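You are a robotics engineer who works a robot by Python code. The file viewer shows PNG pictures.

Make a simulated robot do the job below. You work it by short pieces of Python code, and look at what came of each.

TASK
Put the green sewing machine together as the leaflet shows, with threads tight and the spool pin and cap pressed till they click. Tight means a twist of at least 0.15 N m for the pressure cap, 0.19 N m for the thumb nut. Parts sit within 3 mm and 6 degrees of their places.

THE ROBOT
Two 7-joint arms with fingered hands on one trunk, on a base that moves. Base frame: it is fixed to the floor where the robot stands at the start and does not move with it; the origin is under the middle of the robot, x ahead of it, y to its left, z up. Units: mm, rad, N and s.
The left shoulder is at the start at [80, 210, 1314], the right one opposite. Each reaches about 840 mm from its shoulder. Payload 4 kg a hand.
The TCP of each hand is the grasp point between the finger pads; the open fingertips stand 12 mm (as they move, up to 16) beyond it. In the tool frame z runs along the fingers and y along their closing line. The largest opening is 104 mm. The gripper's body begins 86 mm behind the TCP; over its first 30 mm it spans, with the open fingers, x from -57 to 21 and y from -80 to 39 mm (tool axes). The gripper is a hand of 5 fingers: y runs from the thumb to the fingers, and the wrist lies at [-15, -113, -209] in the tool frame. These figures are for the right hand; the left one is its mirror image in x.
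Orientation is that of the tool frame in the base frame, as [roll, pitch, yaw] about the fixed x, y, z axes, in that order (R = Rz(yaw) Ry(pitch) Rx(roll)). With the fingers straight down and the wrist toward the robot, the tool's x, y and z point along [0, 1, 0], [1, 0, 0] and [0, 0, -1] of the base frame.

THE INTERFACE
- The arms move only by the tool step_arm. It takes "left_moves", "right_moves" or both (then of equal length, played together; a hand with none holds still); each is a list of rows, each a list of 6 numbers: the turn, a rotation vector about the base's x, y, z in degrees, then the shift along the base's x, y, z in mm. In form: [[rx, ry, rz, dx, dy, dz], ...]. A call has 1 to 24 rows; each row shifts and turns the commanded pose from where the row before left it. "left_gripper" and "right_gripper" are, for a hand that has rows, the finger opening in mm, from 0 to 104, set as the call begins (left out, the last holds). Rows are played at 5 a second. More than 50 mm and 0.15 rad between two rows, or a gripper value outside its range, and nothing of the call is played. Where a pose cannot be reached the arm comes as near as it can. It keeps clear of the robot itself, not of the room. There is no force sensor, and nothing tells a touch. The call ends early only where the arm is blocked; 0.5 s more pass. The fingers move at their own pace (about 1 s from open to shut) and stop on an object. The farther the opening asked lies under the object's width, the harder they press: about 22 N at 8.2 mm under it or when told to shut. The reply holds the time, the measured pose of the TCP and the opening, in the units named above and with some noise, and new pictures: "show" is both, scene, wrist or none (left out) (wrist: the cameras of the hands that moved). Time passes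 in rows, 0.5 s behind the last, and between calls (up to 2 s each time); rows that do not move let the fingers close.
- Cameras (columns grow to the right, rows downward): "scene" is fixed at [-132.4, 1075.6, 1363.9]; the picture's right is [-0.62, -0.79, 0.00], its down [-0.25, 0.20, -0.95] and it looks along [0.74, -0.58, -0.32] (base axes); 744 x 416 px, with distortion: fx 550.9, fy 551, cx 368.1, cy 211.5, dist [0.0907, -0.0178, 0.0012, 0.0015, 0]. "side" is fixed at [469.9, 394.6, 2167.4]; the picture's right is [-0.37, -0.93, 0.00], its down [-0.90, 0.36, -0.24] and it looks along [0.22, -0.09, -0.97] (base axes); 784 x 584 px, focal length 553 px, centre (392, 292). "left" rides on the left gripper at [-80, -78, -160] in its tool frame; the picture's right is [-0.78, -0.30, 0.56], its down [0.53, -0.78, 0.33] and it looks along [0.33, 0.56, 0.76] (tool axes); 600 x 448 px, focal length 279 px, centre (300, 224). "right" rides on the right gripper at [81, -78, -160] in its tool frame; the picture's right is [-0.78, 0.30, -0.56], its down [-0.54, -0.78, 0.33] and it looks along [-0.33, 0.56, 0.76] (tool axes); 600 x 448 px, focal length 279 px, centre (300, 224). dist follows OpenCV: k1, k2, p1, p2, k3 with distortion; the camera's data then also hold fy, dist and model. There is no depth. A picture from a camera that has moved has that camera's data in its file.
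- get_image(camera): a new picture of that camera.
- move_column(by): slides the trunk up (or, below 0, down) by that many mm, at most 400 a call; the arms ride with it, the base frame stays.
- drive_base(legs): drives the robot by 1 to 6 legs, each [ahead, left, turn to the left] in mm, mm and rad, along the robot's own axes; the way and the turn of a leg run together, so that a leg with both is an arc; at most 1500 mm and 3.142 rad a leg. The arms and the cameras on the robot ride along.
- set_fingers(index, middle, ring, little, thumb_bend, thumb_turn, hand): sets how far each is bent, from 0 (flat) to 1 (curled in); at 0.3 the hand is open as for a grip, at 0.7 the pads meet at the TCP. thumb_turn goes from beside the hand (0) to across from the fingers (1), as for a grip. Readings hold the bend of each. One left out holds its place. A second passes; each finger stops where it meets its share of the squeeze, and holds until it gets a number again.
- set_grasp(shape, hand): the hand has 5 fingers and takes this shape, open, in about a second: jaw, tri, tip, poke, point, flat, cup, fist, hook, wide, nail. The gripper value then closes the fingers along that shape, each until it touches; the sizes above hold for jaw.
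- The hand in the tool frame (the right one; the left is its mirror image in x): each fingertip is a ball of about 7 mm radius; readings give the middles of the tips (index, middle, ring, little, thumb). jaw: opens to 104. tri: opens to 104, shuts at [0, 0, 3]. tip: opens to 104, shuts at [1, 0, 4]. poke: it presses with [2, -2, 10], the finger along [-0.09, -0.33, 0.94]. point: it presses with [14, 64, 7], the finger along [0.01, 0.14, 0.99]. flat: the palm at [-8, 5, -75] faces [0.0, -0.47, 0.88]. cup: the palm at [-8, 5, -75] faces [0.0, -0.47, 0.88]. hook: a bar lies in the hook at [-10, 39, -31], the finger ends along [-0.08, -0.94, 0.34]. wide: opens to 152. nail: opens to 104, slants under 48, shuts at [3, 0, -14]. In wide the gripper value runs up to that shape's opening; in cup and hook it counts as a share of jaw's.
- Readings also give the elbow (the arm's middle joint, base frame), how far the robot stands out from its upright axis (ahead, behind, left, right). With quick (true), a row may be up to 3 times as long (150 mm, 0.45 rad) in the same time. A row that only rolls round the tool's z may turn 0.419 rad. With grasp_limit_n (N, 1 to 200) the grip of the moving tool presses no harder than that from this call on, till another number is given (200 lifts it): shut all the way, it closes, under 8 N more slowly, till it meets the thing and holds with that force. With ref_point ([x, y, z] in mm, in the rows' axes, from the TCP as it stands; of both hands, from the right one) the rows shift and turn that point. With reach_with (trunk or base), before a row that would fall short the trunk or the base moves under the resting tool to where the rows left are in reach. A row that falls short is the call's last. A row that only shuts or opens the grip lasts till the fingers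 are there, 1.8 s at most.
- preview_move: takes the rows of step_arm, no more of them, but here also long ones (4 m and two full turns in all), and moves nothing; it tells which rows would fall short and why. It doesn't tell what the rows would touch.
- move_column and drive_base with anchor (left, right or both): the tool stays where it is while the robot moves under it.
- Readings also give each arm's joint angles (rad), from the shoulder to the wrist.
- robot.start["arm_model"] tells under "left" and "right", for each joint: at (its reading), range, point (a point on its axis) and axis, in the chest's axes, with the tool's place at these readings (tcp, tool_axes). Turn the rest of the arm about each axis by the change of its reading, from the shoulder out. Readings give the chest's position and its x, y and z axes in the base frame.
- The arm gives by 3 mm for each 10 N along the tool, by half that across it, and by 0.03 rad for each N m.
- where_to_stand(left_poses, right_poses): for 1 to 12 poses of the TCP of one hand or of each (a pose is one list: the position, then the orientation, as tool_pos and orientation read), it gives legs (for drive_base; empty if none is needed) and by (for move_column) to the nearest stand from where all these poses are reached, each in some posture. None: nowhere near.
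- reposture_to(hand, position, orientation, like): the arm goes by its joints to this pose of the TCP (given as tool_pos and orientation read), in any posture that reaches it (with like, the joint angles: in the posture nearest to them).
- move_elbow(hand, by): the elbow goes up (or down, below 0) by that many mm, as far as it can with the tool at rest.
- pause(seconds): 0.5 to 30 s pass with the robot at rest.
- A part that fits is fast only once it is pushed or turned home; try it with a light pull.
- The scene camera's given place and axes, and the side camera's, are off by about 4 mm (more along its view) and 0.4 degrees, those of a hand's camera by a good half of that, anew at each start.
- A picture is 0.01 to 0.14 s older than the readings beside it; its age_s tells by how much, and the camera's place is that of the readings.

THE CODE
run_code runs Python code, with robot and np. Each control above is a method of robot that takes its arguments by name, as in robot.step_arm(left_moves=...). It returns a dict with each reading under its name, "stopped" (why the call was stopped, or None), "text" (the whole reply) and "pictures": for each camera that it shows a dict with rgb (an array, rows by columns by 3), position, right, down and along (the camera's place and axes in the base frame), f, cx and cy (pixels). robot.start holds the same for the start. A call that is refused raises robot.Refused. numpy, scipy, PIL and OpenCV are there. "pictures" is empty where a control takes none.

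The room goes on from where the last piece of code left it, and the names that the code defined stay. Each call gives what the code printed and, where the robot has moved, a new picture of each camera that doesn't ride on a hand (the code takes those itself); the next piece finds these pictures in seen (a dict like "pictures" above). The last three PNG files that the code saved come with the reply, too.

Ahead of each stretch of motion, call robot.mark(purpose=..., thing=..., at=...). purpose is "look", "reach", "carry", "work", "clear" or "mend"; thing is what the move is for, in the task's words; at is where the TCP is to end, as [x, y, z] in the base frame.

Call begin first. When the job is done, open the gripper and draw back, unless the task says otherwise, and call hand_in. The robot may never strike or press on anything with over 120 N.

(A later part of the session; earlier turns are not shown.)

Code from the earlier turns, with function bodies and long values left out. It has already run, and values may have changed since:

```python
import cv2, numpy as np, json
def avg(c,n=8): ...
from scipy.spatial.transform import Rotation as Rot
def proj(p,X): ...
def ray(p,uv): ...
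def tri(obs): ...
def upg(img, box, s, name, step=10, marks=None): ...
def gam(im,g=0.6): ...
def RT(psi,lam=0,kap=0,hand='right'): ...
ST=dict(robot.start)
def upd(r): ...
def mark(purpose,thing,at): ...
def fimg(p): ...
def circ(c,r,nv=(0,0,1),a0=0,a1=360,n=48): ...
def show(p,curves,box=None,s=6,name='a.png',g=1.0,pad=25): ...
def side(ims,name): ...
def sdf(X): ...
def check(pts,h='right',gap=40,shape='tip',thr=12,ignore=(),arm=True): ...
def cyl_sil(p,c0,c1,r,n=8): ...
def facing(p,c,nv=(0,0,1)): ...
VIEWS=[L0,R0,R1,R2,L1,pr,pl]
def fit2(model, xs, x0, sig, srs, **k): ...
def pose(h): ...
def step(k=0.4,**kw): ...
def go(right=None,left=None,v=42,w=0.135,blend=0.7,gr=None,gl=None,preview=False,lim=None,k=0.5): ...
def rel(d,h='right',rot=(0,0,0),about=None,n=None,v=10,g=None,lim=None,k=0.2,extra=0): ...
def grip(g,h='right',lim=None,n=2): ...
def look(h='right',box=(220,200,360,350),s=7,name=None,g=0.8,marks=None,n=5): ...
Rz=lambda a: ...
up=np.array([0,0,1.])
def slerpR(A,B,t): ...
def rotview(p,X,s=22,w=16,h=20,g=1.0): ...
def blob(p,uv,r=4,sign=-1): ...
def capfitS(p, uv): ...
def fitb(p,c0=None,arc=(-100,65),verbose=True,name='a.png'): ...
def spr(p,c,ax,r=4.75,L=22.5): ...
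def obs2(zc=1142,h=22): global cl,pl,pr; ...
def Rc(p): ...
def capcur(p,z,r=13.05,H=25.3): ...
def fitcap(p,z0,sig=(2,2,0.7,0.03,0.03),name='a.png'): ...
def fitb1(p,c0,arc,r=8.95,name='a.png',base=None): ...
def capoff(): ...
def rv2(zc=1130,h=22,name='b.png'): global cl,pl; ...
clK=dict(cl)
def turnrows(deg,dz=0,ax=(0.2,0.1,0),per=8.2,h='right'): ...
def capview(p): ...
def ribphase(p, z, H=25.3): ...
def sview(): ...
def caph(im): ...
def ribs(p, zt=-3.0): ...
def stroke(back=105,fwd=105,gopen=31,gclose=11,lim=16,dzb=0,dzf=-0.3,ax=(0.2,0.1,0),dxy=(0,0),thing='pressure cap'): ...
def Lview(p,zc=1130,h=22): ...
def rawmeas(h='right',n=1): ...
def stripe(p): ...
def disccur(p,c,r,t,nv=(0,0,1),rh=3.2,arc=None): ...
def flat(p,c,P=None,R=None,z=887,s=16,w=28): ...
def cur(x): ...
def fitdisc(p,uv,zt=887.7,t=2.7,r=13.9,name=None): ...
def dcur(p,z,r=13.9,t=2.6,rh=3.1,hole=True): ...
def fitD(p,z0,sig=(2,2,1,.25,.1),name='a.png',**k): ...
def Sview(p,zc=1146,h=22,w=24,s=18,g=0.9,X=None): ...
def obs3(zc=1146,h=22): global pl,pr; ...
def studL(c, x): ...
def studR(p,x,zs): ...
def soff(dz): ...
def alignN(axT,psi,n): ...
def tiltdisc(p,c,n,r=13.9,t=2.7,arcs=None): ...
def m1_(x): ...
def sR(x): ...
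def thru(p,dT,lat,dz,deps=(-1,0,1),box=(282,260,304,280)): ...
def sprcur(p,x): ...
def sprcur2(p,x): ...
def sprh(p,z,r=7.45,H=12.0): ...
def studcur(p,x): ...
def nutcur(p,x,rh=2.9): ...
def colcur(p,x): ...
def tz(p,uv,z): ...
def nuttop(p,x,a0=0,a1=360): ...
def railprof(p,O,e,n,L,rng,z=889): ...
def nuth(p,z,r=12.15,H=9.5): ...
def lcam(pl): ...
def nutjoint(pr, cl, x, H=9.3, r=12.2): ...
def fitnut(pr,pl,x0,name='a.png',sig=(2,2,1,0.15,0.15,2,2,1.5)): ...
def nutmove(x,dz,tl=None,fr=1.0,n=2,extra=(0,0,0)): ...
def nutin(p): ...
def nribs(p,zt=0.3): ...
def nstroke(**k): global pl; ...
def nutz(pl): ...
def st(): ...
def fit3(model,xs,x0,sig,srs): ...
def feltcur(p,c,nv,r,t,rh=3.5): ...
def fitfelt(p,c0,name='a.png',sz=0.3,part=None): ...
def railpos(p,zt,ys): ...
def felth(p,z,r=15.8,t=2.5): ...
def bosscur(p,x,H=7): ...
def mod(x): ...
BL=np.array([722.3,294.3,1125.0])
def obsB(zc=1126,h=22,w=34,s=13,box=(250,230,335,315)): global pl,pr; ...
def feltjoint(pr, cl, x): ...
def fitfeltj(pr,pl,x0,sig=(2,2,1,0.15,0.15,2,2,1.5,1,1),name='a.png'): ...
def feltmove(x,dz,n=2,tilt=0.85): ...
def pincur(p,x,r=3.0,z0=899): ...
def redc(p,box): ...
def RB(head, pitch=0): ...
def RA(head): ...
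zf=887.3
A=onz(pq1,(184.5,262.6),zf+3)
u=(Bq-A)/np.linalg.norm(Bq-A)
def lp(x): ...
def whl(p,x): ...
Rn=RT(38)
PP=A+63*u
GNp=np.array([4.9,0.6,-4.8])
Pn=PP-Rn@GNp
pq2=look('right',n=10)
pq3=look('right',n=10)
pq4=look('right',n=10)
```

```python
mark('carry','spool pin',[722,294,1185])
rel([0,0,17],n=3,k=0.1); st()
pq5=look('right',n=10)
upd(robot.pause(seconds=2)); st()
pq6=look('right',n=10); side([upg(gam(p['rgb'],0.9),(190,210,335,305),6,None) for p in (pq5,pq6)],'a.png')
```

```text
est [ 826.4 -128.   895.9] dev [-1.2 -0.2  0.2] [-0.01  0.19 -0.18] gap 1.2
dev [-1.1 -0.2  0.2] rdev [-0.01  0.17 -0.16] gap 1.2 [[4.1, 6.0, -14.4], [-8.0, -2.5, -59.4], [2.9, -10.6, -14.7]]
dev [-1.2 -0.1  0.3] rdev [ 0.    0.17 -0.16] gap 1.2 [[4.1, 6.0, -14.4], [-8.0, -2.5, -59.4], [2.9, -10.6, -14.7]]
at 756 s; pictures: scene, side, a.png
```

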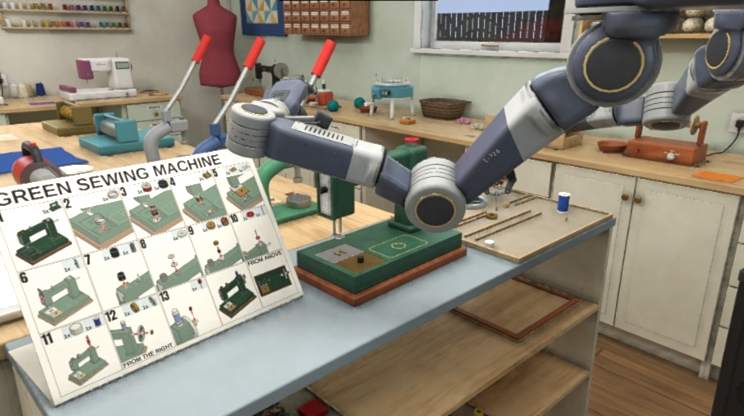

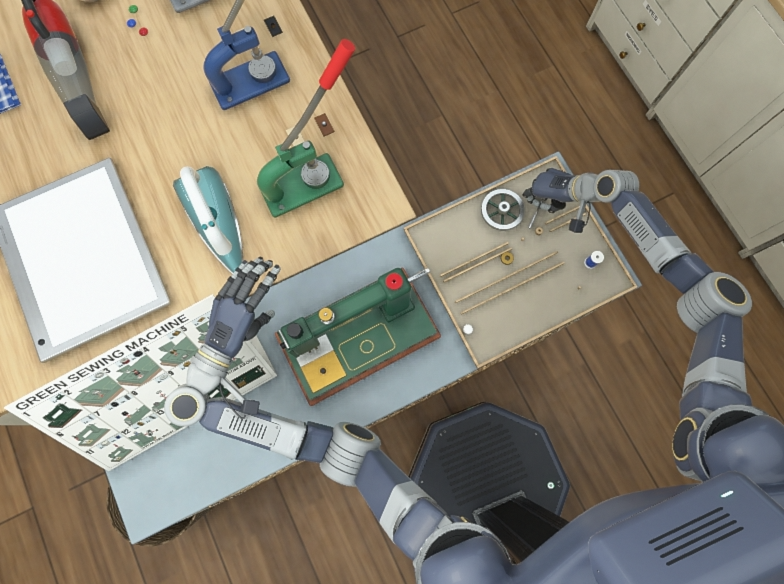

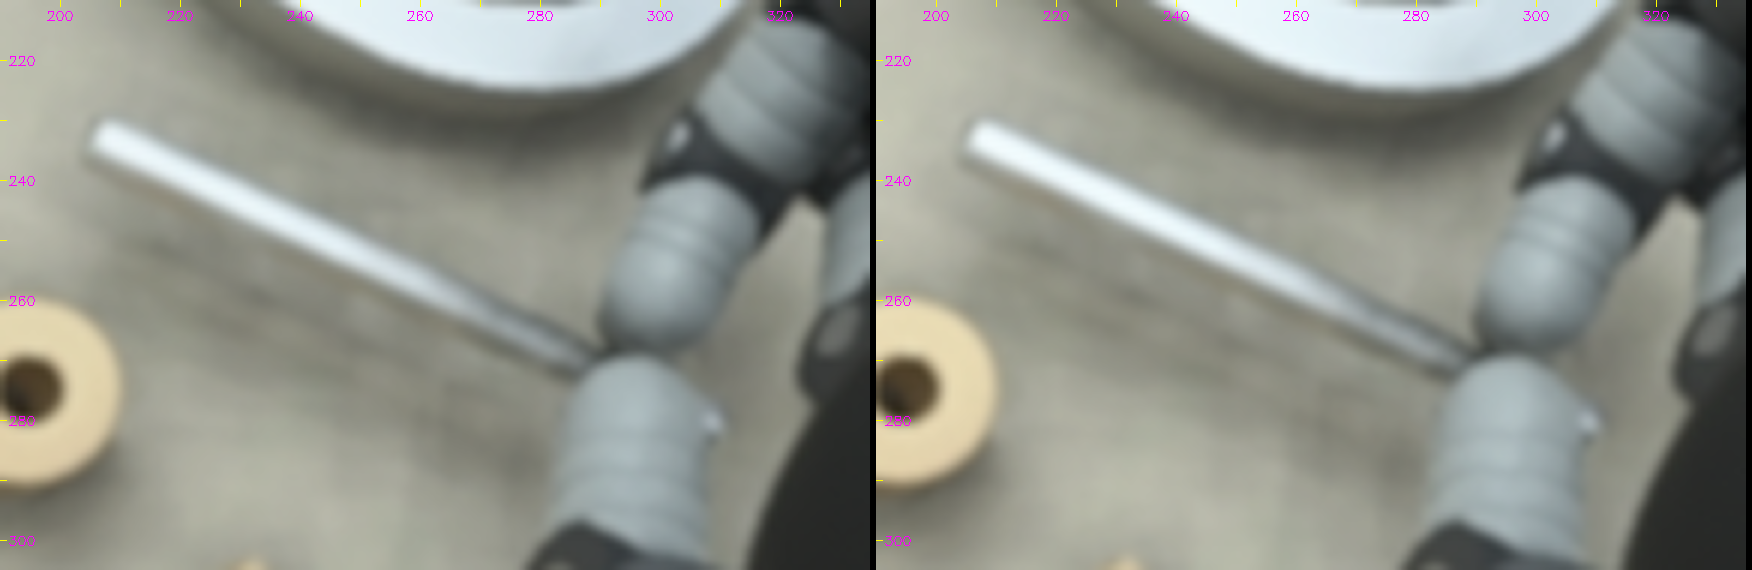

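```python
print(tz(pq4,(206,234.3),-7.8),tz(pq4,(280,267.5),-7.8),tz(pq4,(309.5,280.5),-7.8))
tipT=tz(pq6,(204.8,234.6),-6.5); topT=tz(pq6,(309.5,280.8),-7.6); print(tipT,topT,np.linalg.norm(tipT-topT))
aT=(tipT-topT)/np.linalg.norm(tipT-topT)
def RBp(head,aT):
    R=RB(head); a=R@aT; w_=np.cross(a,-up); s=np.linalg.norm(w_); return Rot.from_rotvec(w_/s*np.arcsin(s)).as_matrix()@R
Rp=RBp(-5,aT); FT=np.array([720.8,295.2,1129.5])
Pend=FT+9*up-Rp@tipT; print(Pend)
P0,R0=pose('right')
ways=[(P0+[-10,8,70],slerpR(R0,Rp,0.04),26),(np.array([780,-40,1090.]),slerpR(R0,Rp,0.45),36),(np.array([735,130,1215.]),slerpR(R0,Rp,0.92),38),(Pend+[0,-35,22],Rp,34),(Pend,Rp,12)]
pts=go(right=ways,preview=True); check(pts['right'],gap=10,shape='tip',thr=30,ignore=('pin',))
tipz=[(p+R@tipT) for p,R in pts['right']]; print(np.round([min(v.min() for k,v in sdf(np.array([t])).items() if k not in('pin','felt')) for t in tipz]))
print((Pend+Rp@[-15,-113,-209]).round(),ST['left_elbow'])
```

```text
[ 66.1 -10.8  -7.8] [16.2 -4.6 -7.8] [-7.4 -1.6 -7.8]
[ 66.5 -10.7  -6.5] [-7.5 -1.7 -7.6] 74.55340367816885
[ 728.488  297.137 1205.702]
23 every row is in reach
right 
clear 23 ikerr 0.0 {'index/table': (np.float64(11.1), 0), 'index/wheel': (np.float64(14.1), 0), 'thumb/table': (np.float64(10.5), 0), 'others/wheel': (np.float64(25.8), 0)} [ 0.11  0.94 -1.39  1.69 -0.53 -0.91 -0.12]
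[ 30.  43.  63.  80.  96. 112. 130. 146. 162. 175. 171. 149. 129. 114. 100.  83.  73.  52.  36.  26.  19.  14.  12.]
[ 510.  202. 1210.] [449.8, 482.8, 1109.8]
at 756 s; pictures: scene, side
```

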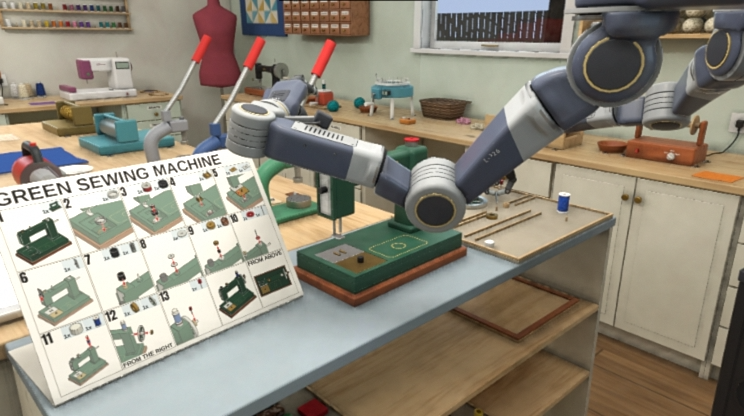

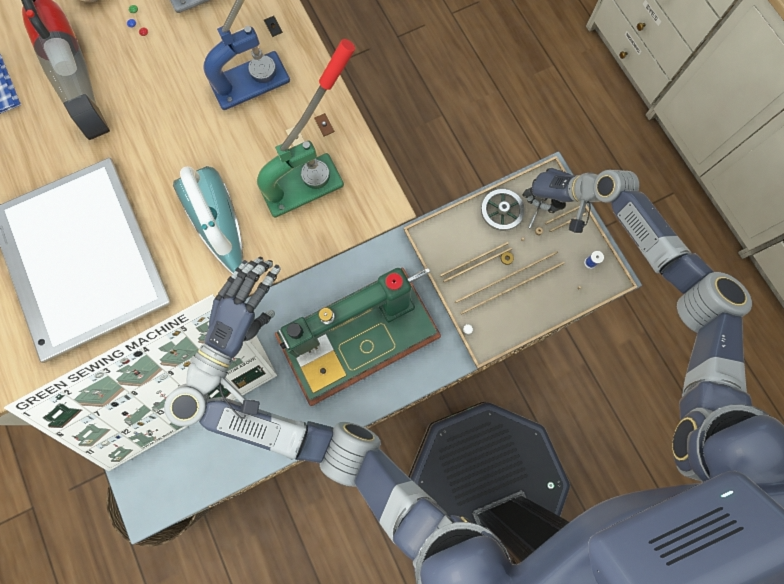

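```python
go(right=ways,k=0.3); st()
pr=look('right',n=10); pl=avg('left',10)
upg(gam(pr['rgb'],0.9),(150,170,340,320),6,'a.png')
upg(pl['rgb'],(450,90,590,250),6,'b.png')
```

```text
right n 23 at [ 728.6  297.5 1206.7] err [0.1 0.3 1. ] [ 0.13  0.3  -0.07] gap 1.1 q [ 0.11  0.93 -1.37  1.71 -0.51 -0.91 -0.15] elb [ 488.  -88. 1129.]
dev [0.1 0.2 0.7] rdev [ 0.09  0.21 -0.05] gap 1.1 [[4.1, 6.0, -14.4], [-8.0, -2.5, -59.4], [2.9, -10.6, -14.7]]
at 761 s; pictures: scene, side, a.png, b.png
```

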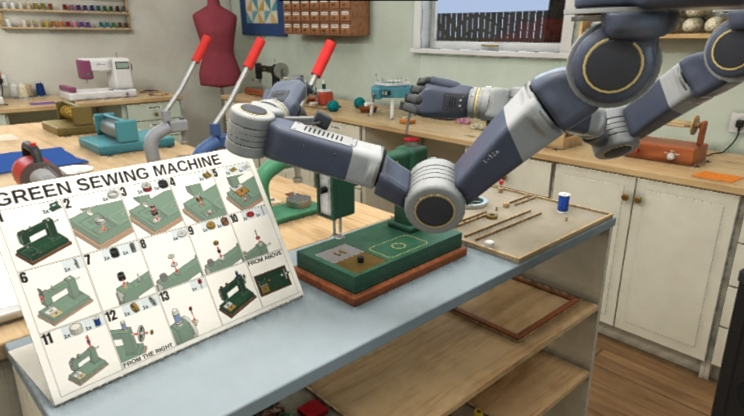

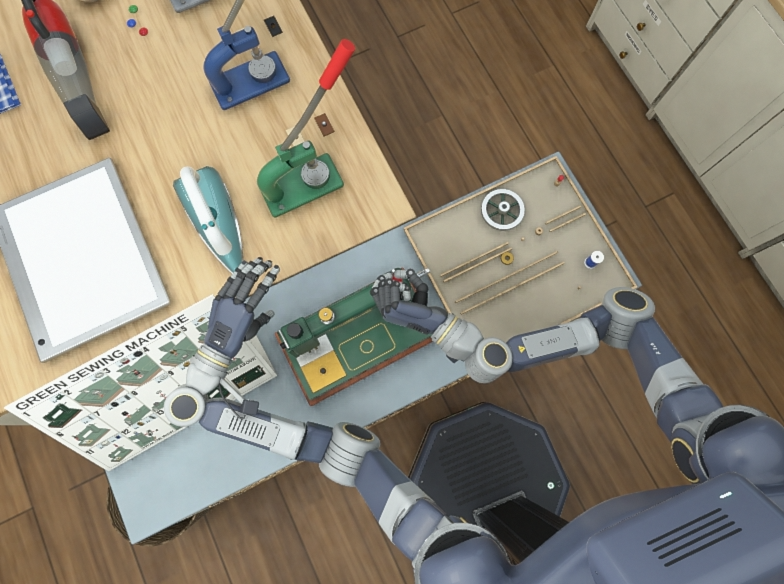

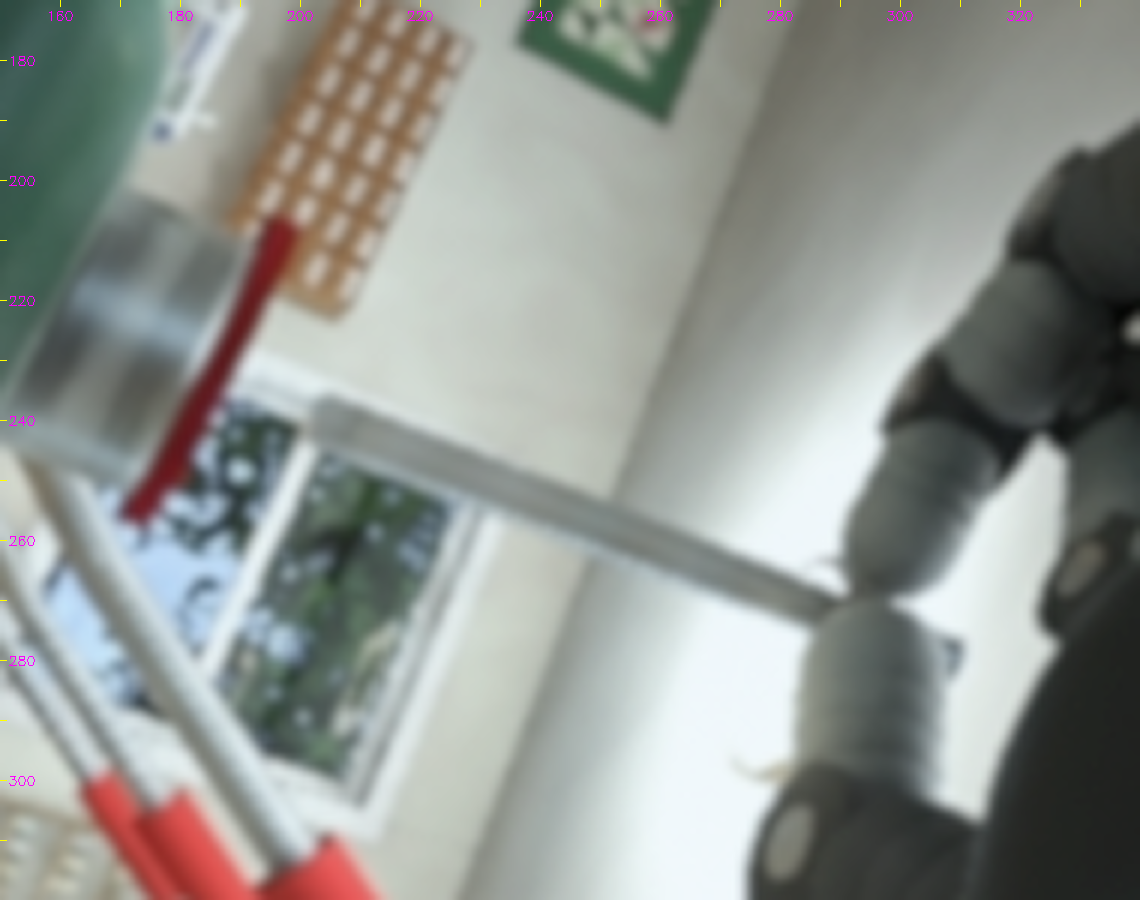

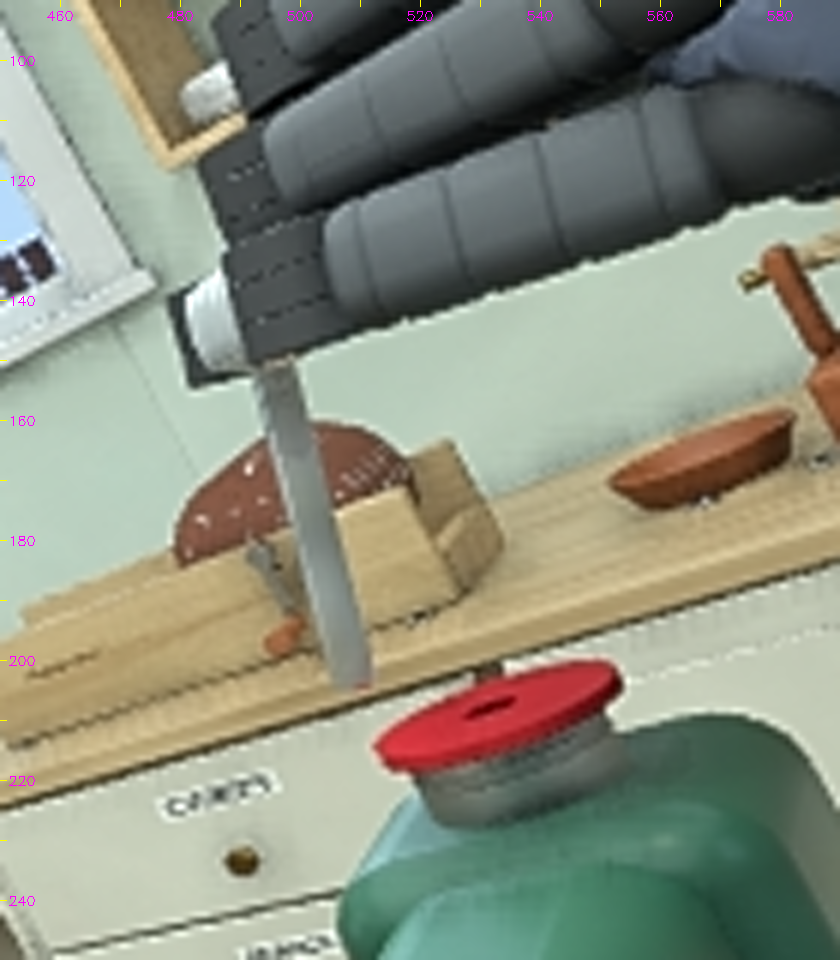

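```python
clK_old=dict(clK); clK=dict(clK); Ry_=Rz(np.degrees(-0.003))
for k in ('right','down','along'): clK[k]=Ry_@clK[k]
clK['position']=clK['position']+np.array([-0.5,-86.3,-0.6])
def shiftcam(p,d):
    q=dict(p); fimg(p); q['g']=p['g']; q['position']=p['position']+d; return q
def bossL(c):
    f=facing(c,BL); return [circ(BL+2.6*up,15.8,(0,0,1),f+100,f+260,20),circ(BL+0.1*up,15.8,(0,0,1),f-80,f+80,20),circ(BL-10.6*up,13.1,(0,0,1),f-70,f+70,12)]+cyl_sil(c,BL-6*up,BL-2*up,13.1,4)
def bossR(c):
    f=facing(c,BL); return [circ(BL+2.6*up,15.8,(0,0,1),f-75,f+75,20)]+cyl_sil(c,BL-9*up,BL-1*up,13.1,8)+cyl_sil(c,BL+0.8*up,BL+1.9*up,15.8,3)
def regcam(p,cur,d0,sig=(3,3,3),srs=(4,2.5,1.5,1.2)):
    d=fit2(lambda d:[(p,(e[0]-d,e[1])) for e in cur(p)],d0,d0,sig,srs); return shiftcam(p,d),d
cl=lcam(pl); cl2,dL=regcam(cl,bossL,np.zeros(3)); print(dL,fit2.info)
cr2,dR=regcam(pr,bossR,BL+2.6*up-FT); print(dR,fit2.info)
T0,e=tri([(cl2,(509,203)),(cr2,(202,239))]); T1,e1=tri([(cl2,(496,152)),(cr2,(284,270.3))]); print(T0-BL,e,T1-BL,e1)
side([show(cl2,bossL(cl2),s=12,name=None,pad=8),show(cr2,bossR(cr2),s=10,name=None,pad=8)],'a.png')
```

```text
[ 2.539  0.639 -0.164] (55, 0.18)
[-4.798 -3.151 -2.447] (31, 0.35)
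[14.248  1.137 13.653] [[0.1, 0.2], [0.2, 0.2]] [ 2.471  0.5   67.337] [[0.1, -2.3], [-2.7, -1.6]]
at 761 s; pictures: a.png
```

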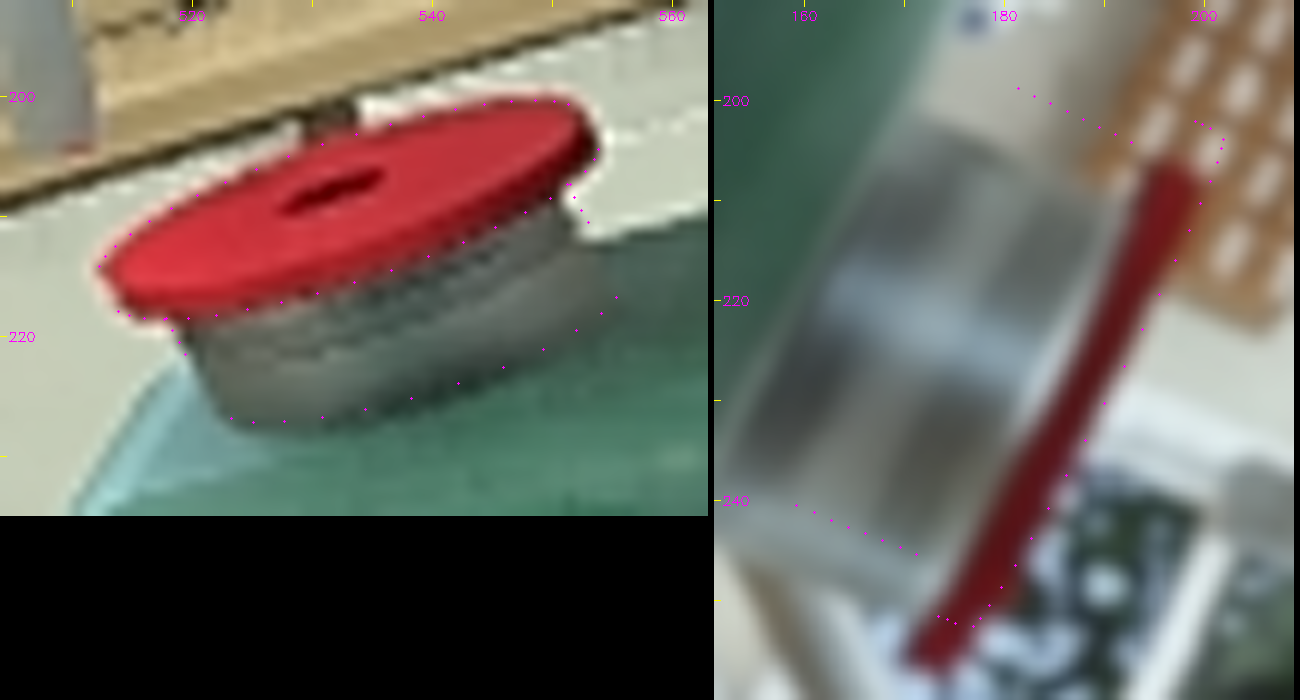

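```python
def bossL(c):
    f=facing(c,BL); return [circ(BL+2.6*up,15.6,(0,0,1),f+100,f+260,20),circ(BL+0.1*up,15.6,(0,0,1),f-80,f+80,20)]+cyl_sil(c,BL-6*up,BL-2*up,13.1,6)
def bossR(c):
    f=facing(c,BL); return [circ(BL+2.6*up,15.6,(0,0,1),f-70,f+70,20)]+cyl_sil(c,BL-9*up,BL-1.5*up,13.1,8)+cyl_sil(c,BL+0.8*up,BL+1.9*up,15.6,4)
def dfrom(p,uv,X):
    d=ray(p,uv); return X-(p['position']+d*((X-p['position'])@d))
d0=dfrom(pr,(185,231.5),BL+1.3*up); print(d0)
cl2,dL=regcam(cl,bossL,np.zeros(3)); print(dL,fit2.info)
cr2,dR=regcam(pr,bossR,d0,sig=(2,2,2),srs=(2,1.5,1.2)); print(dR,fit2.info)
def pinc(c,x,l0,l1):
    ax=np.array([x[3],x[4],1.]); ax/=np.linalg.norm(ax); t=BL+x[:3]; return cyl_sil(c,t+l0*ax,t+l1*ax,2.95,14)
def pintip(c,x):
    ax=np.array([x[3],x[4],1.]); ax/=np.linalg.norm(ax); t=BL+x[:3]; f=facing(c,t,ax); return [circ(t,2.2,ax,f-45,f+45,5)]
def fitpin(cl2,cr2,x0,l0=2,l1=48,tip=True,name='a.png'):
    def cs(x): return pinc(cl2,x,l0,l1)+(pintip(cl2,x) if tip else []),pinc(cr2,x,l0,l1+3)+(pintip(cr2,x) if tip else [])
    def mod(x):
        a,b=cs(x); return [(cl2,e) for e in a]+[(cr2,e) for e in b]
    x=fit2(mod,x0,x0,[2,2,1.5 if tip else 0.01,0.05,0.05],(2.5,1.8,1.2)); print('tip',x[:3].round(2),'tilt deg',np.degrees(x[3:5]).round(2),fit2.info)
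    a,b=cs(x); side([show(cl2,a+bossL(cl2),s=8,name=None,pad=8),show(cr2,b+bossR(cr2),s=8,name=None,pad=8)],name); return x
T0,e=tri([(cl2,(509,203)),(cr2,(202,239))]); T1,e1=tri([(cl2,(496,152)),(cr2,(280,268.8))]); print(T0-BL,e,T1-BL,e1)
ax=(T1-T0)/(T1-T0)[2]
xp=fitpin(cl2,cr2,np.r_[T0-BL,ax[:2]])
```

```text
[-0.278  1.353 -2.35 ]
[ 2.93  -0.217 -0.425] (52, 0.17)
[-1.391  1.201 -2.088] (41, 0.19)
[13.036  3.957 13.887] [[0.2, 0.6], [0.8, 0.6]] [ 2.328  3.283 65.332] [[-0.0, 0.1], [0.1, 0.1]]
tip [13.47  3.7  12.96] tilt deg [-11.71  -0.8 ] (54, 0.12)
at 761 s; pictures: a.png
```

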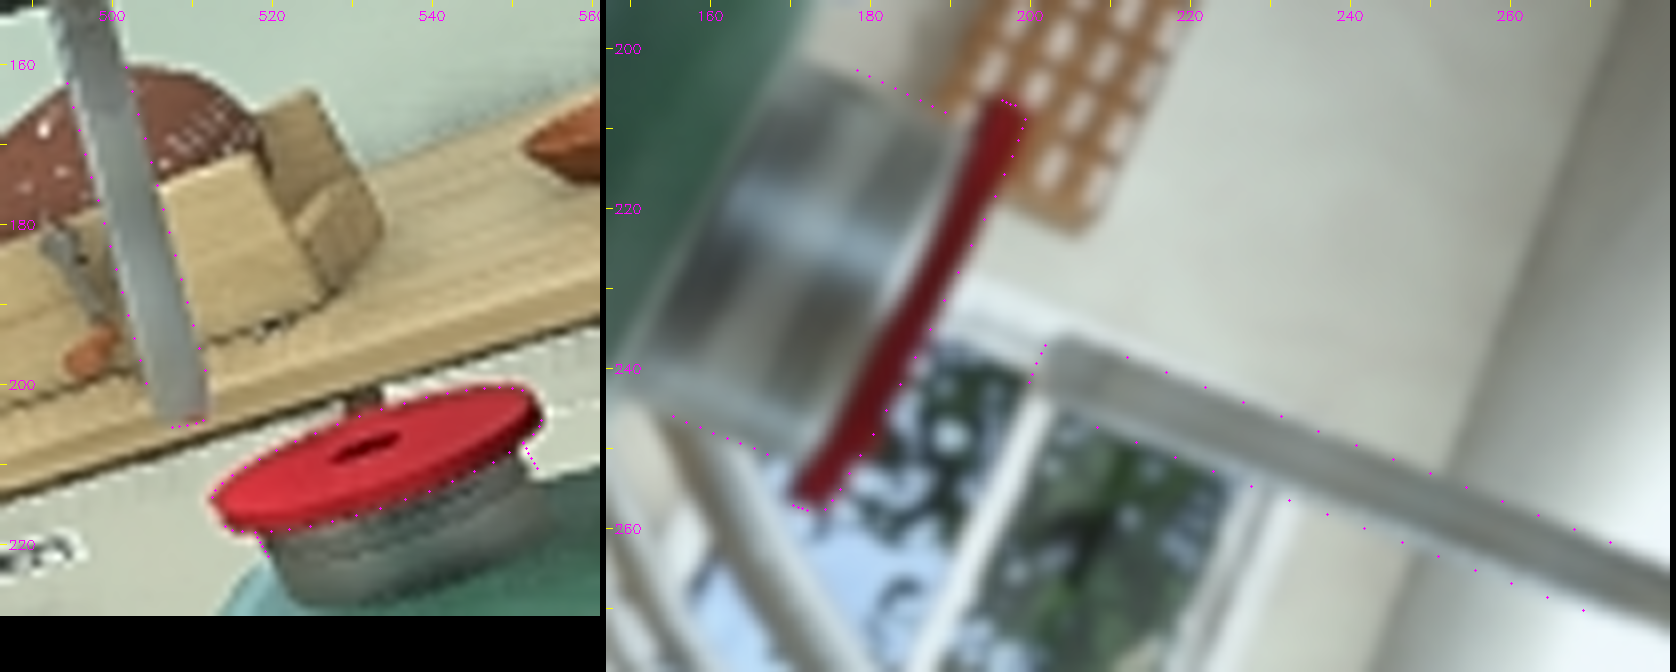

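```python
def pinmove(x,zt,n=3,dR=dR,fr=1.0,tilt=1.0,extra=(0,0,0)):
    P_,R_=pose('right'); tip=BL+x[:3]-dR; t=np.r_[x[3:5],0]; ax=np.r_[x[3:5],1]; ax/=np.linalg.norm(ax)
    w_=np.cross(ax,up); s=np.linalg.norm(w_); rot=np.degrees(w_/max(s,1e-9)*np.arcsin(s))*tilt
    rel(np.r_[-fr*x[:2],zt-x[2]]+np.array(extra),rot=rot,about=tip-P_,n=n,k=0)
def pinobs(x0,**k):
    global pr,pl,cl2,cr2,dL,dR
    pr=look('right',n=10); pl=avg('left',10)
    cl2,dL=regcam(lcam(pl),bossL,dL,sig=(1.5,1.5,1.5),srs=(2,1.5,1.2)); cr2,dR=regcam(pr,bossR,dR,sig=(1.5,1.5,1.5),srs=(3,2,1.2)); print(dL.round(1),dR.round(1),fit2.info)
    return fitpin(cl2,cr2,np.array(x0,float),**k)
pinmove(xp,6.0,n=4)
xp2=pinobs([0,0,6,0,0])
```

```text
est [ 728.4  294.5 1199.4] dev [-0.5  0.9  0.5] [-0.01  0.22  0.08] gap 1.1
[ 3.1 -0.5 -0.5] [-3.8  0.1 -1.1] (37, 0.23)
tip [-0.04 -0.03  4.21] tilt deg [-0.17 -0.77] (63, 0.14)
at 763 s; pictures: scene, side, a.png
```

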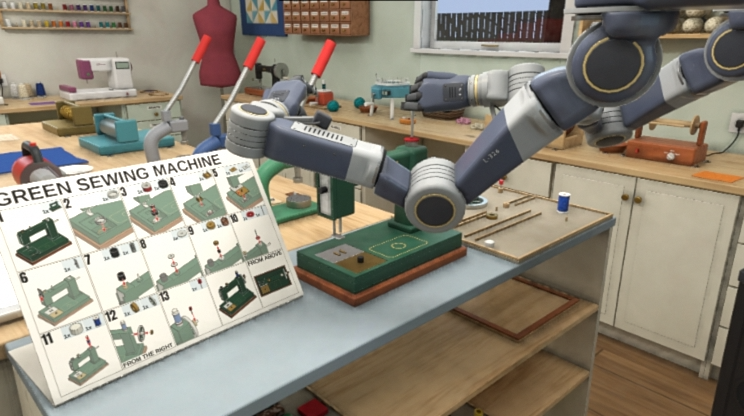

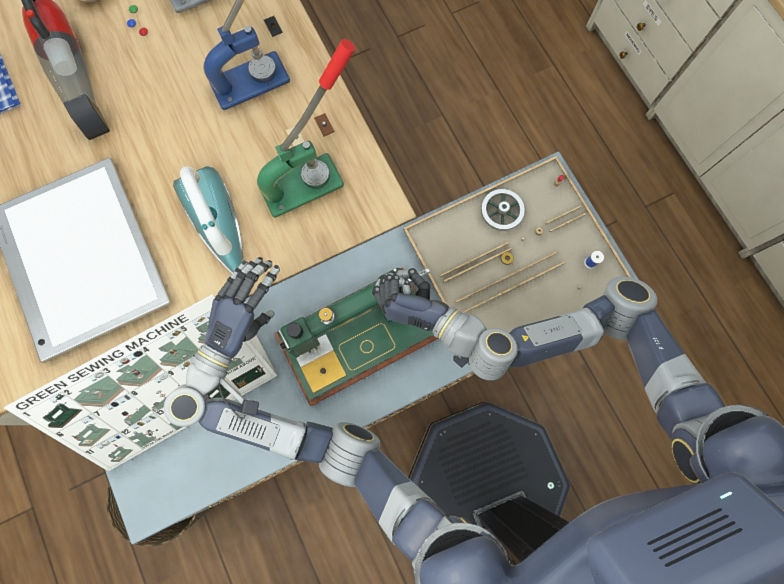

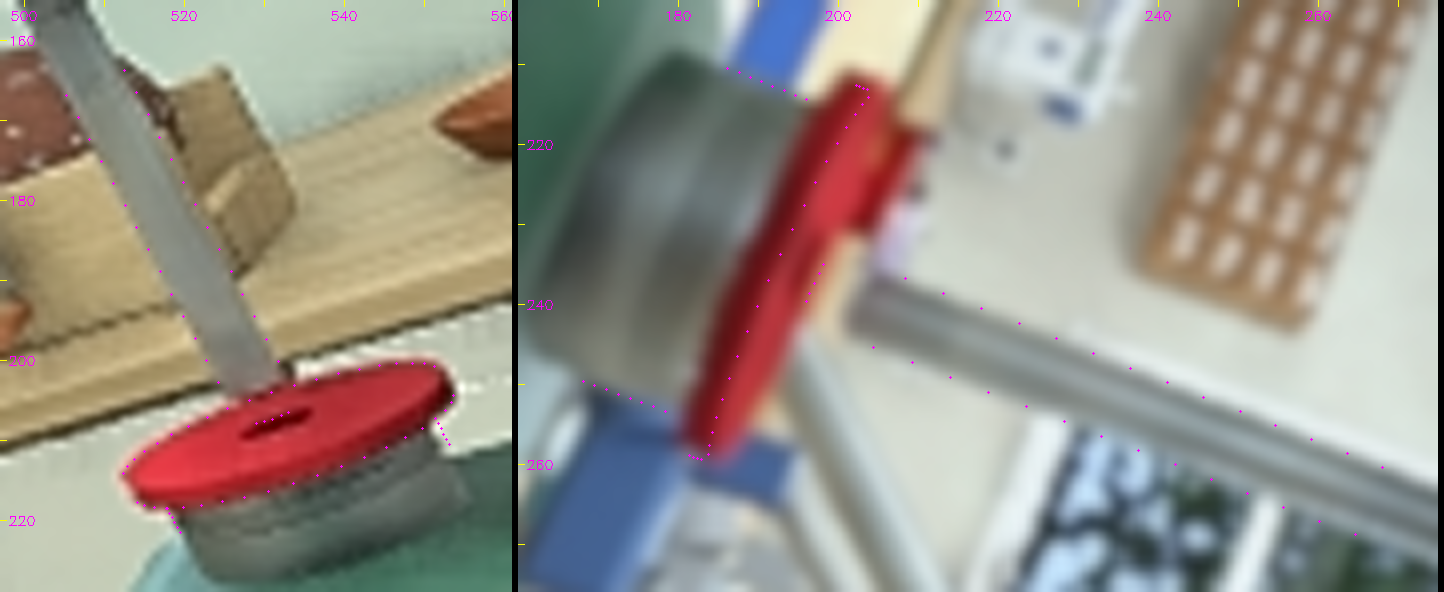

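```python
def pinview(zc=1133,h=22,w=20,s=18,name='b.png'):
    ims=[]
    for c in (cl2,cr2):
        im=rotview(c,np.r_[BL[:2],zc],s=s,w=w,h=h).copy()
        for xx in (w*s-3*s,w*s+3*s): im[::6,int(xx)]=(255,0,255)
        for z in (BL[2],BL[2]+2.6): im[int((zc+1.3*h-z)*s),::12]=(0,255,255)
        ims.append(im)
    side(ims,name)
pinview()
```

```text
at 763 s; pictures: b.png
```

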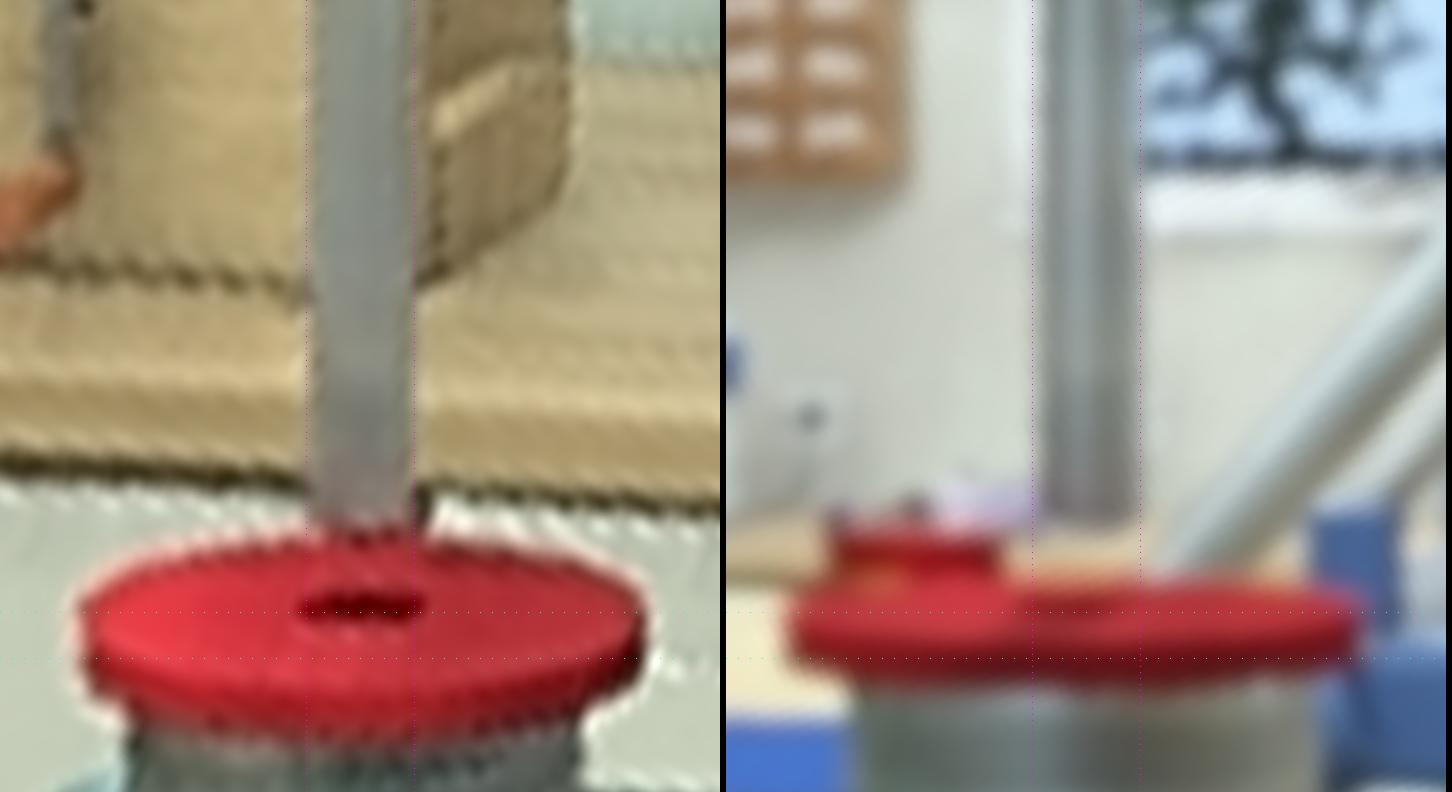

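```python
dB=BL-cl2['position']; dB[2]=0; dB/=np.linalg.norm(dB); eB=np.cross(dB,up)
rel(-0.2*eB-11*up,n=5,k=0); st()
xp3=pinobs([0,0,-3.5,0,0],l0=9,tip=False); pinview()
```

```text
est [ 728.6  294.5 1188.4] dev [-1.1  0.6  0.7] [-0.08  0.26  0.1 ] gap 0.7
dev [-1.1  0.6  0.7] rdev [-0.08  0.26  0.1 ] gap 0.7 [[3.7, 5.8, -13.2], [-8.0, -2.5, -59.4], [0.5, -9.7, -16.2]]
[ 2.3  0.9 -0.9] [-4.3 -0.  -1.9] (33, 0.17)
tip [ 0.41 -2.14 -3.5 ] tilt deg [-0.78  1.62] (54, 0.19)
at 764 s; pictures: scene, side, a.png, b.png
```

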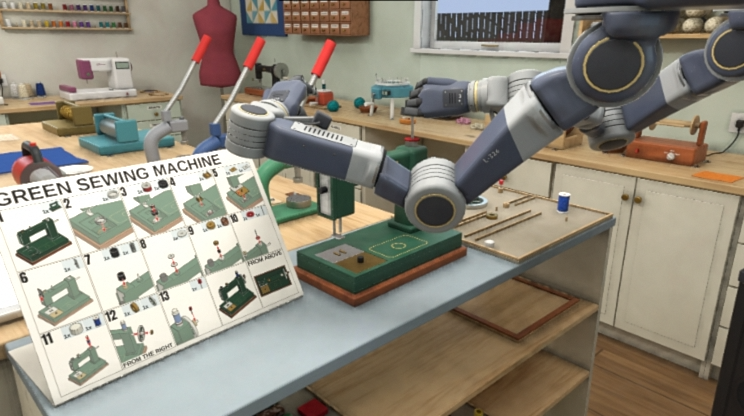

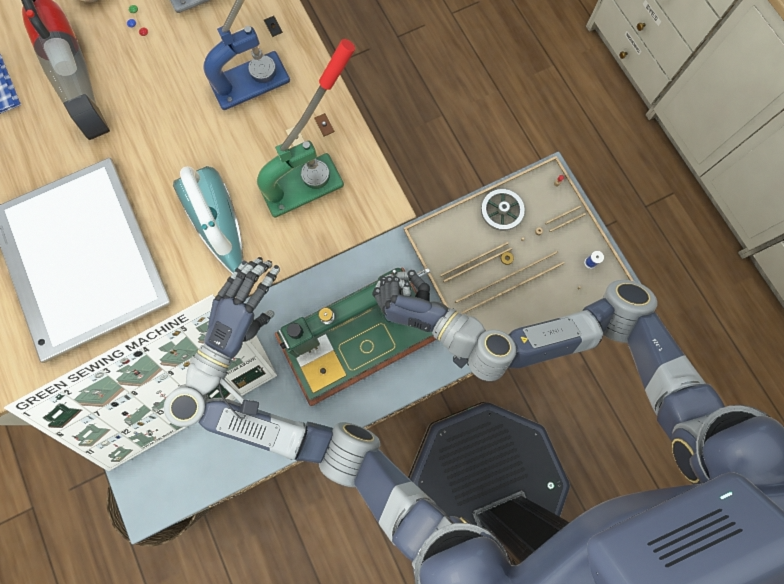

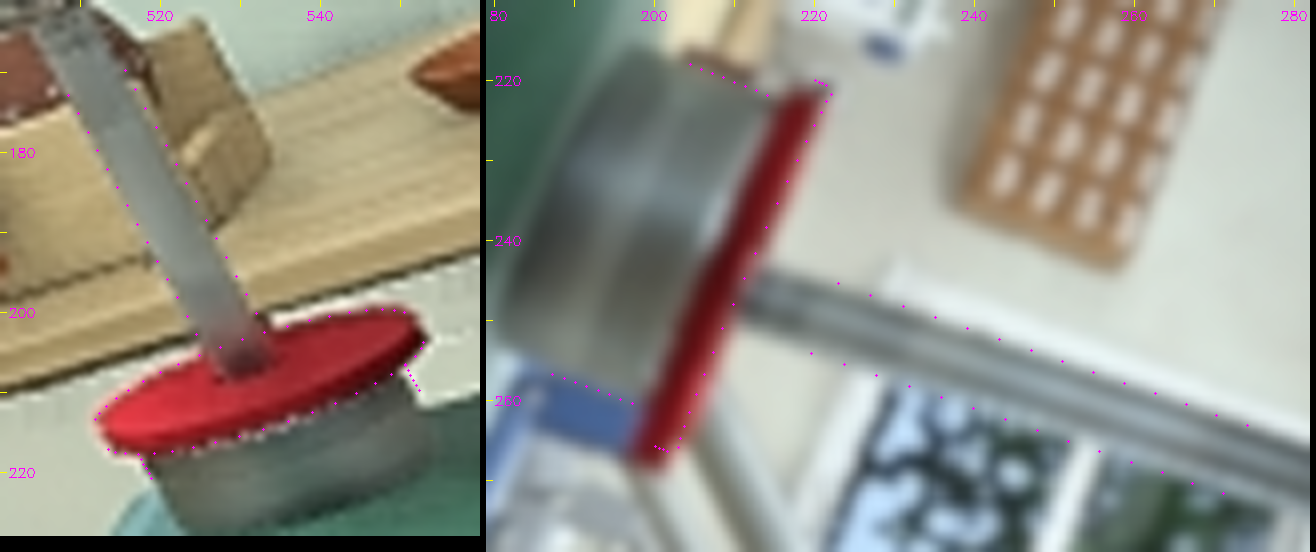

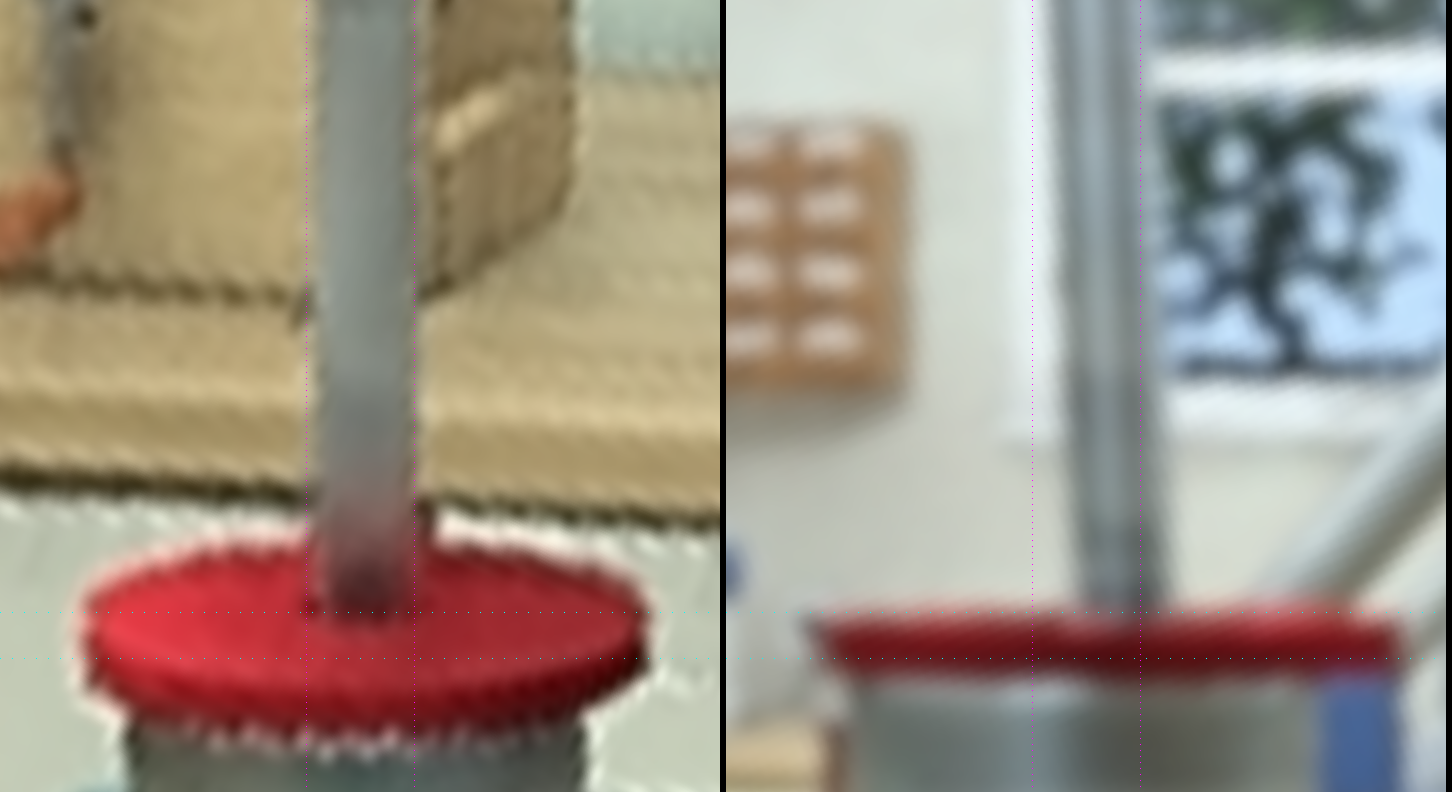

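```python
pA,pB=VIEWS[-2],VIEWS[-1]
side([upg(gam(p['rgb'],0.7),(260,245,330,305),12,None) for p in (pA,pB)],'a.png')
```

```text
at 764 s; pictures: a.png
```

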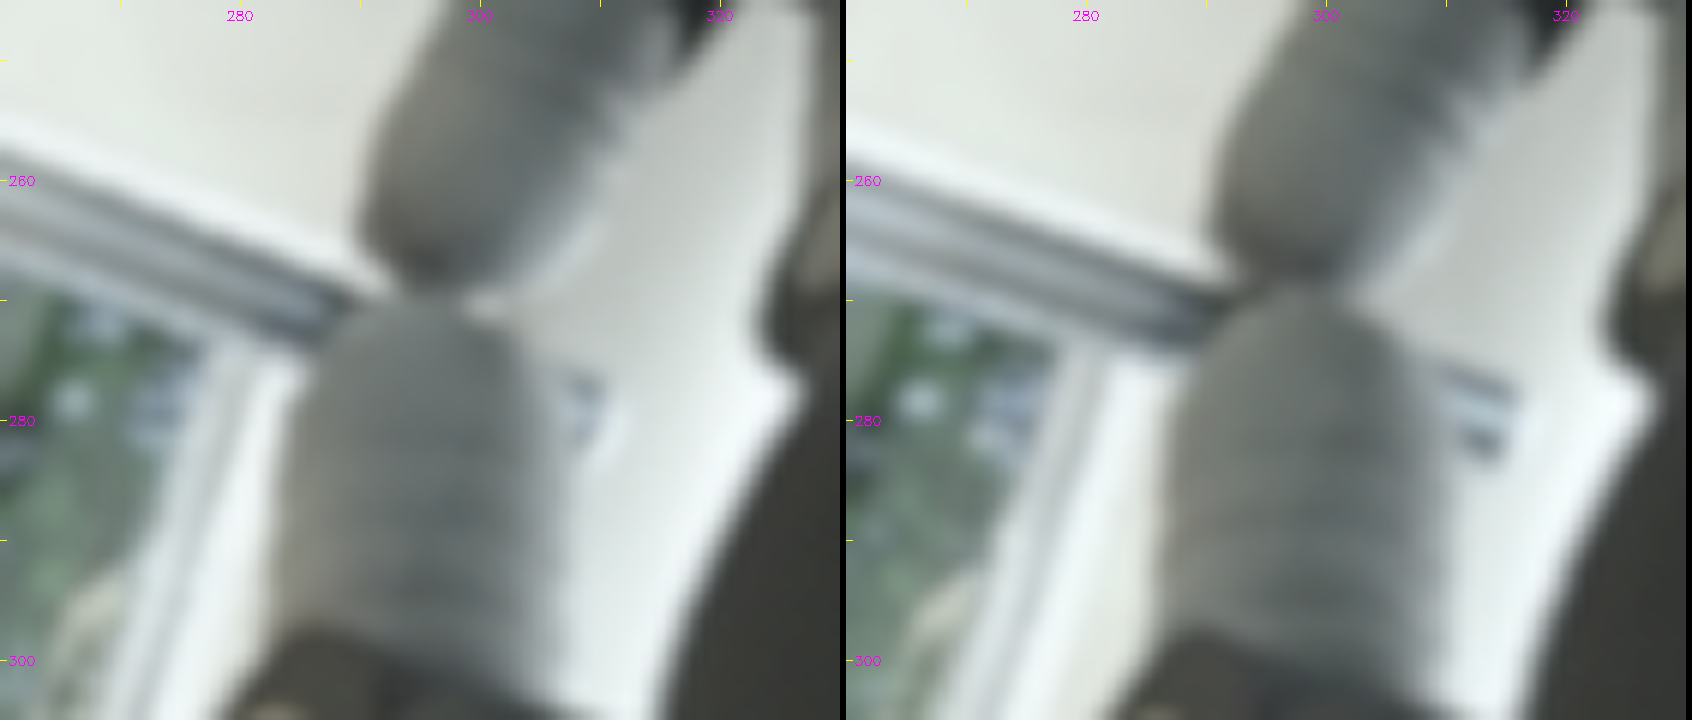

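```python
dRv=BL-cr2['position']; dRv[2]=0; dRv/=np.linalg.norm(dRv); eR=np.cross(dRv,up); print(eR)
mark('mend','spool pin',pose('right')[0]-8*up)
d=-1.5*eR
r=step(k=0,right_moves=[[0,0,0,0,0,2.0],[0,0,0,float(d[0]),float(d[1]),0.]]); st()
xp4=pinobs([0,0,1,0,0],l0=5,tip=False); pinview(h=16,w=18,s=22,zc=1130)
upg(gam(pr['rgb'],0.7),(260,245,330,305),12,'c.png')
```

```text
[ 0.291 -0.957  0.   ]
dev [-1.2 -0.1  1.9] rdev [-0.05  0.29  0.  ] gap 0.3 [[3.1, 4.8, -12.0], [-8.0, -2.5, -59.4], [0.5, -9.7, -16.2]]
[ 2.1  2.  -1.1] [-3.4 -0.9 -2.4] (38, 0.31)
tip [-1.81 -1.47  1.  ] tilt deg [2.2  0.24] (46, 0.22)
at 765 s; pictures: scene, side, a.png, b.png, c.png
```

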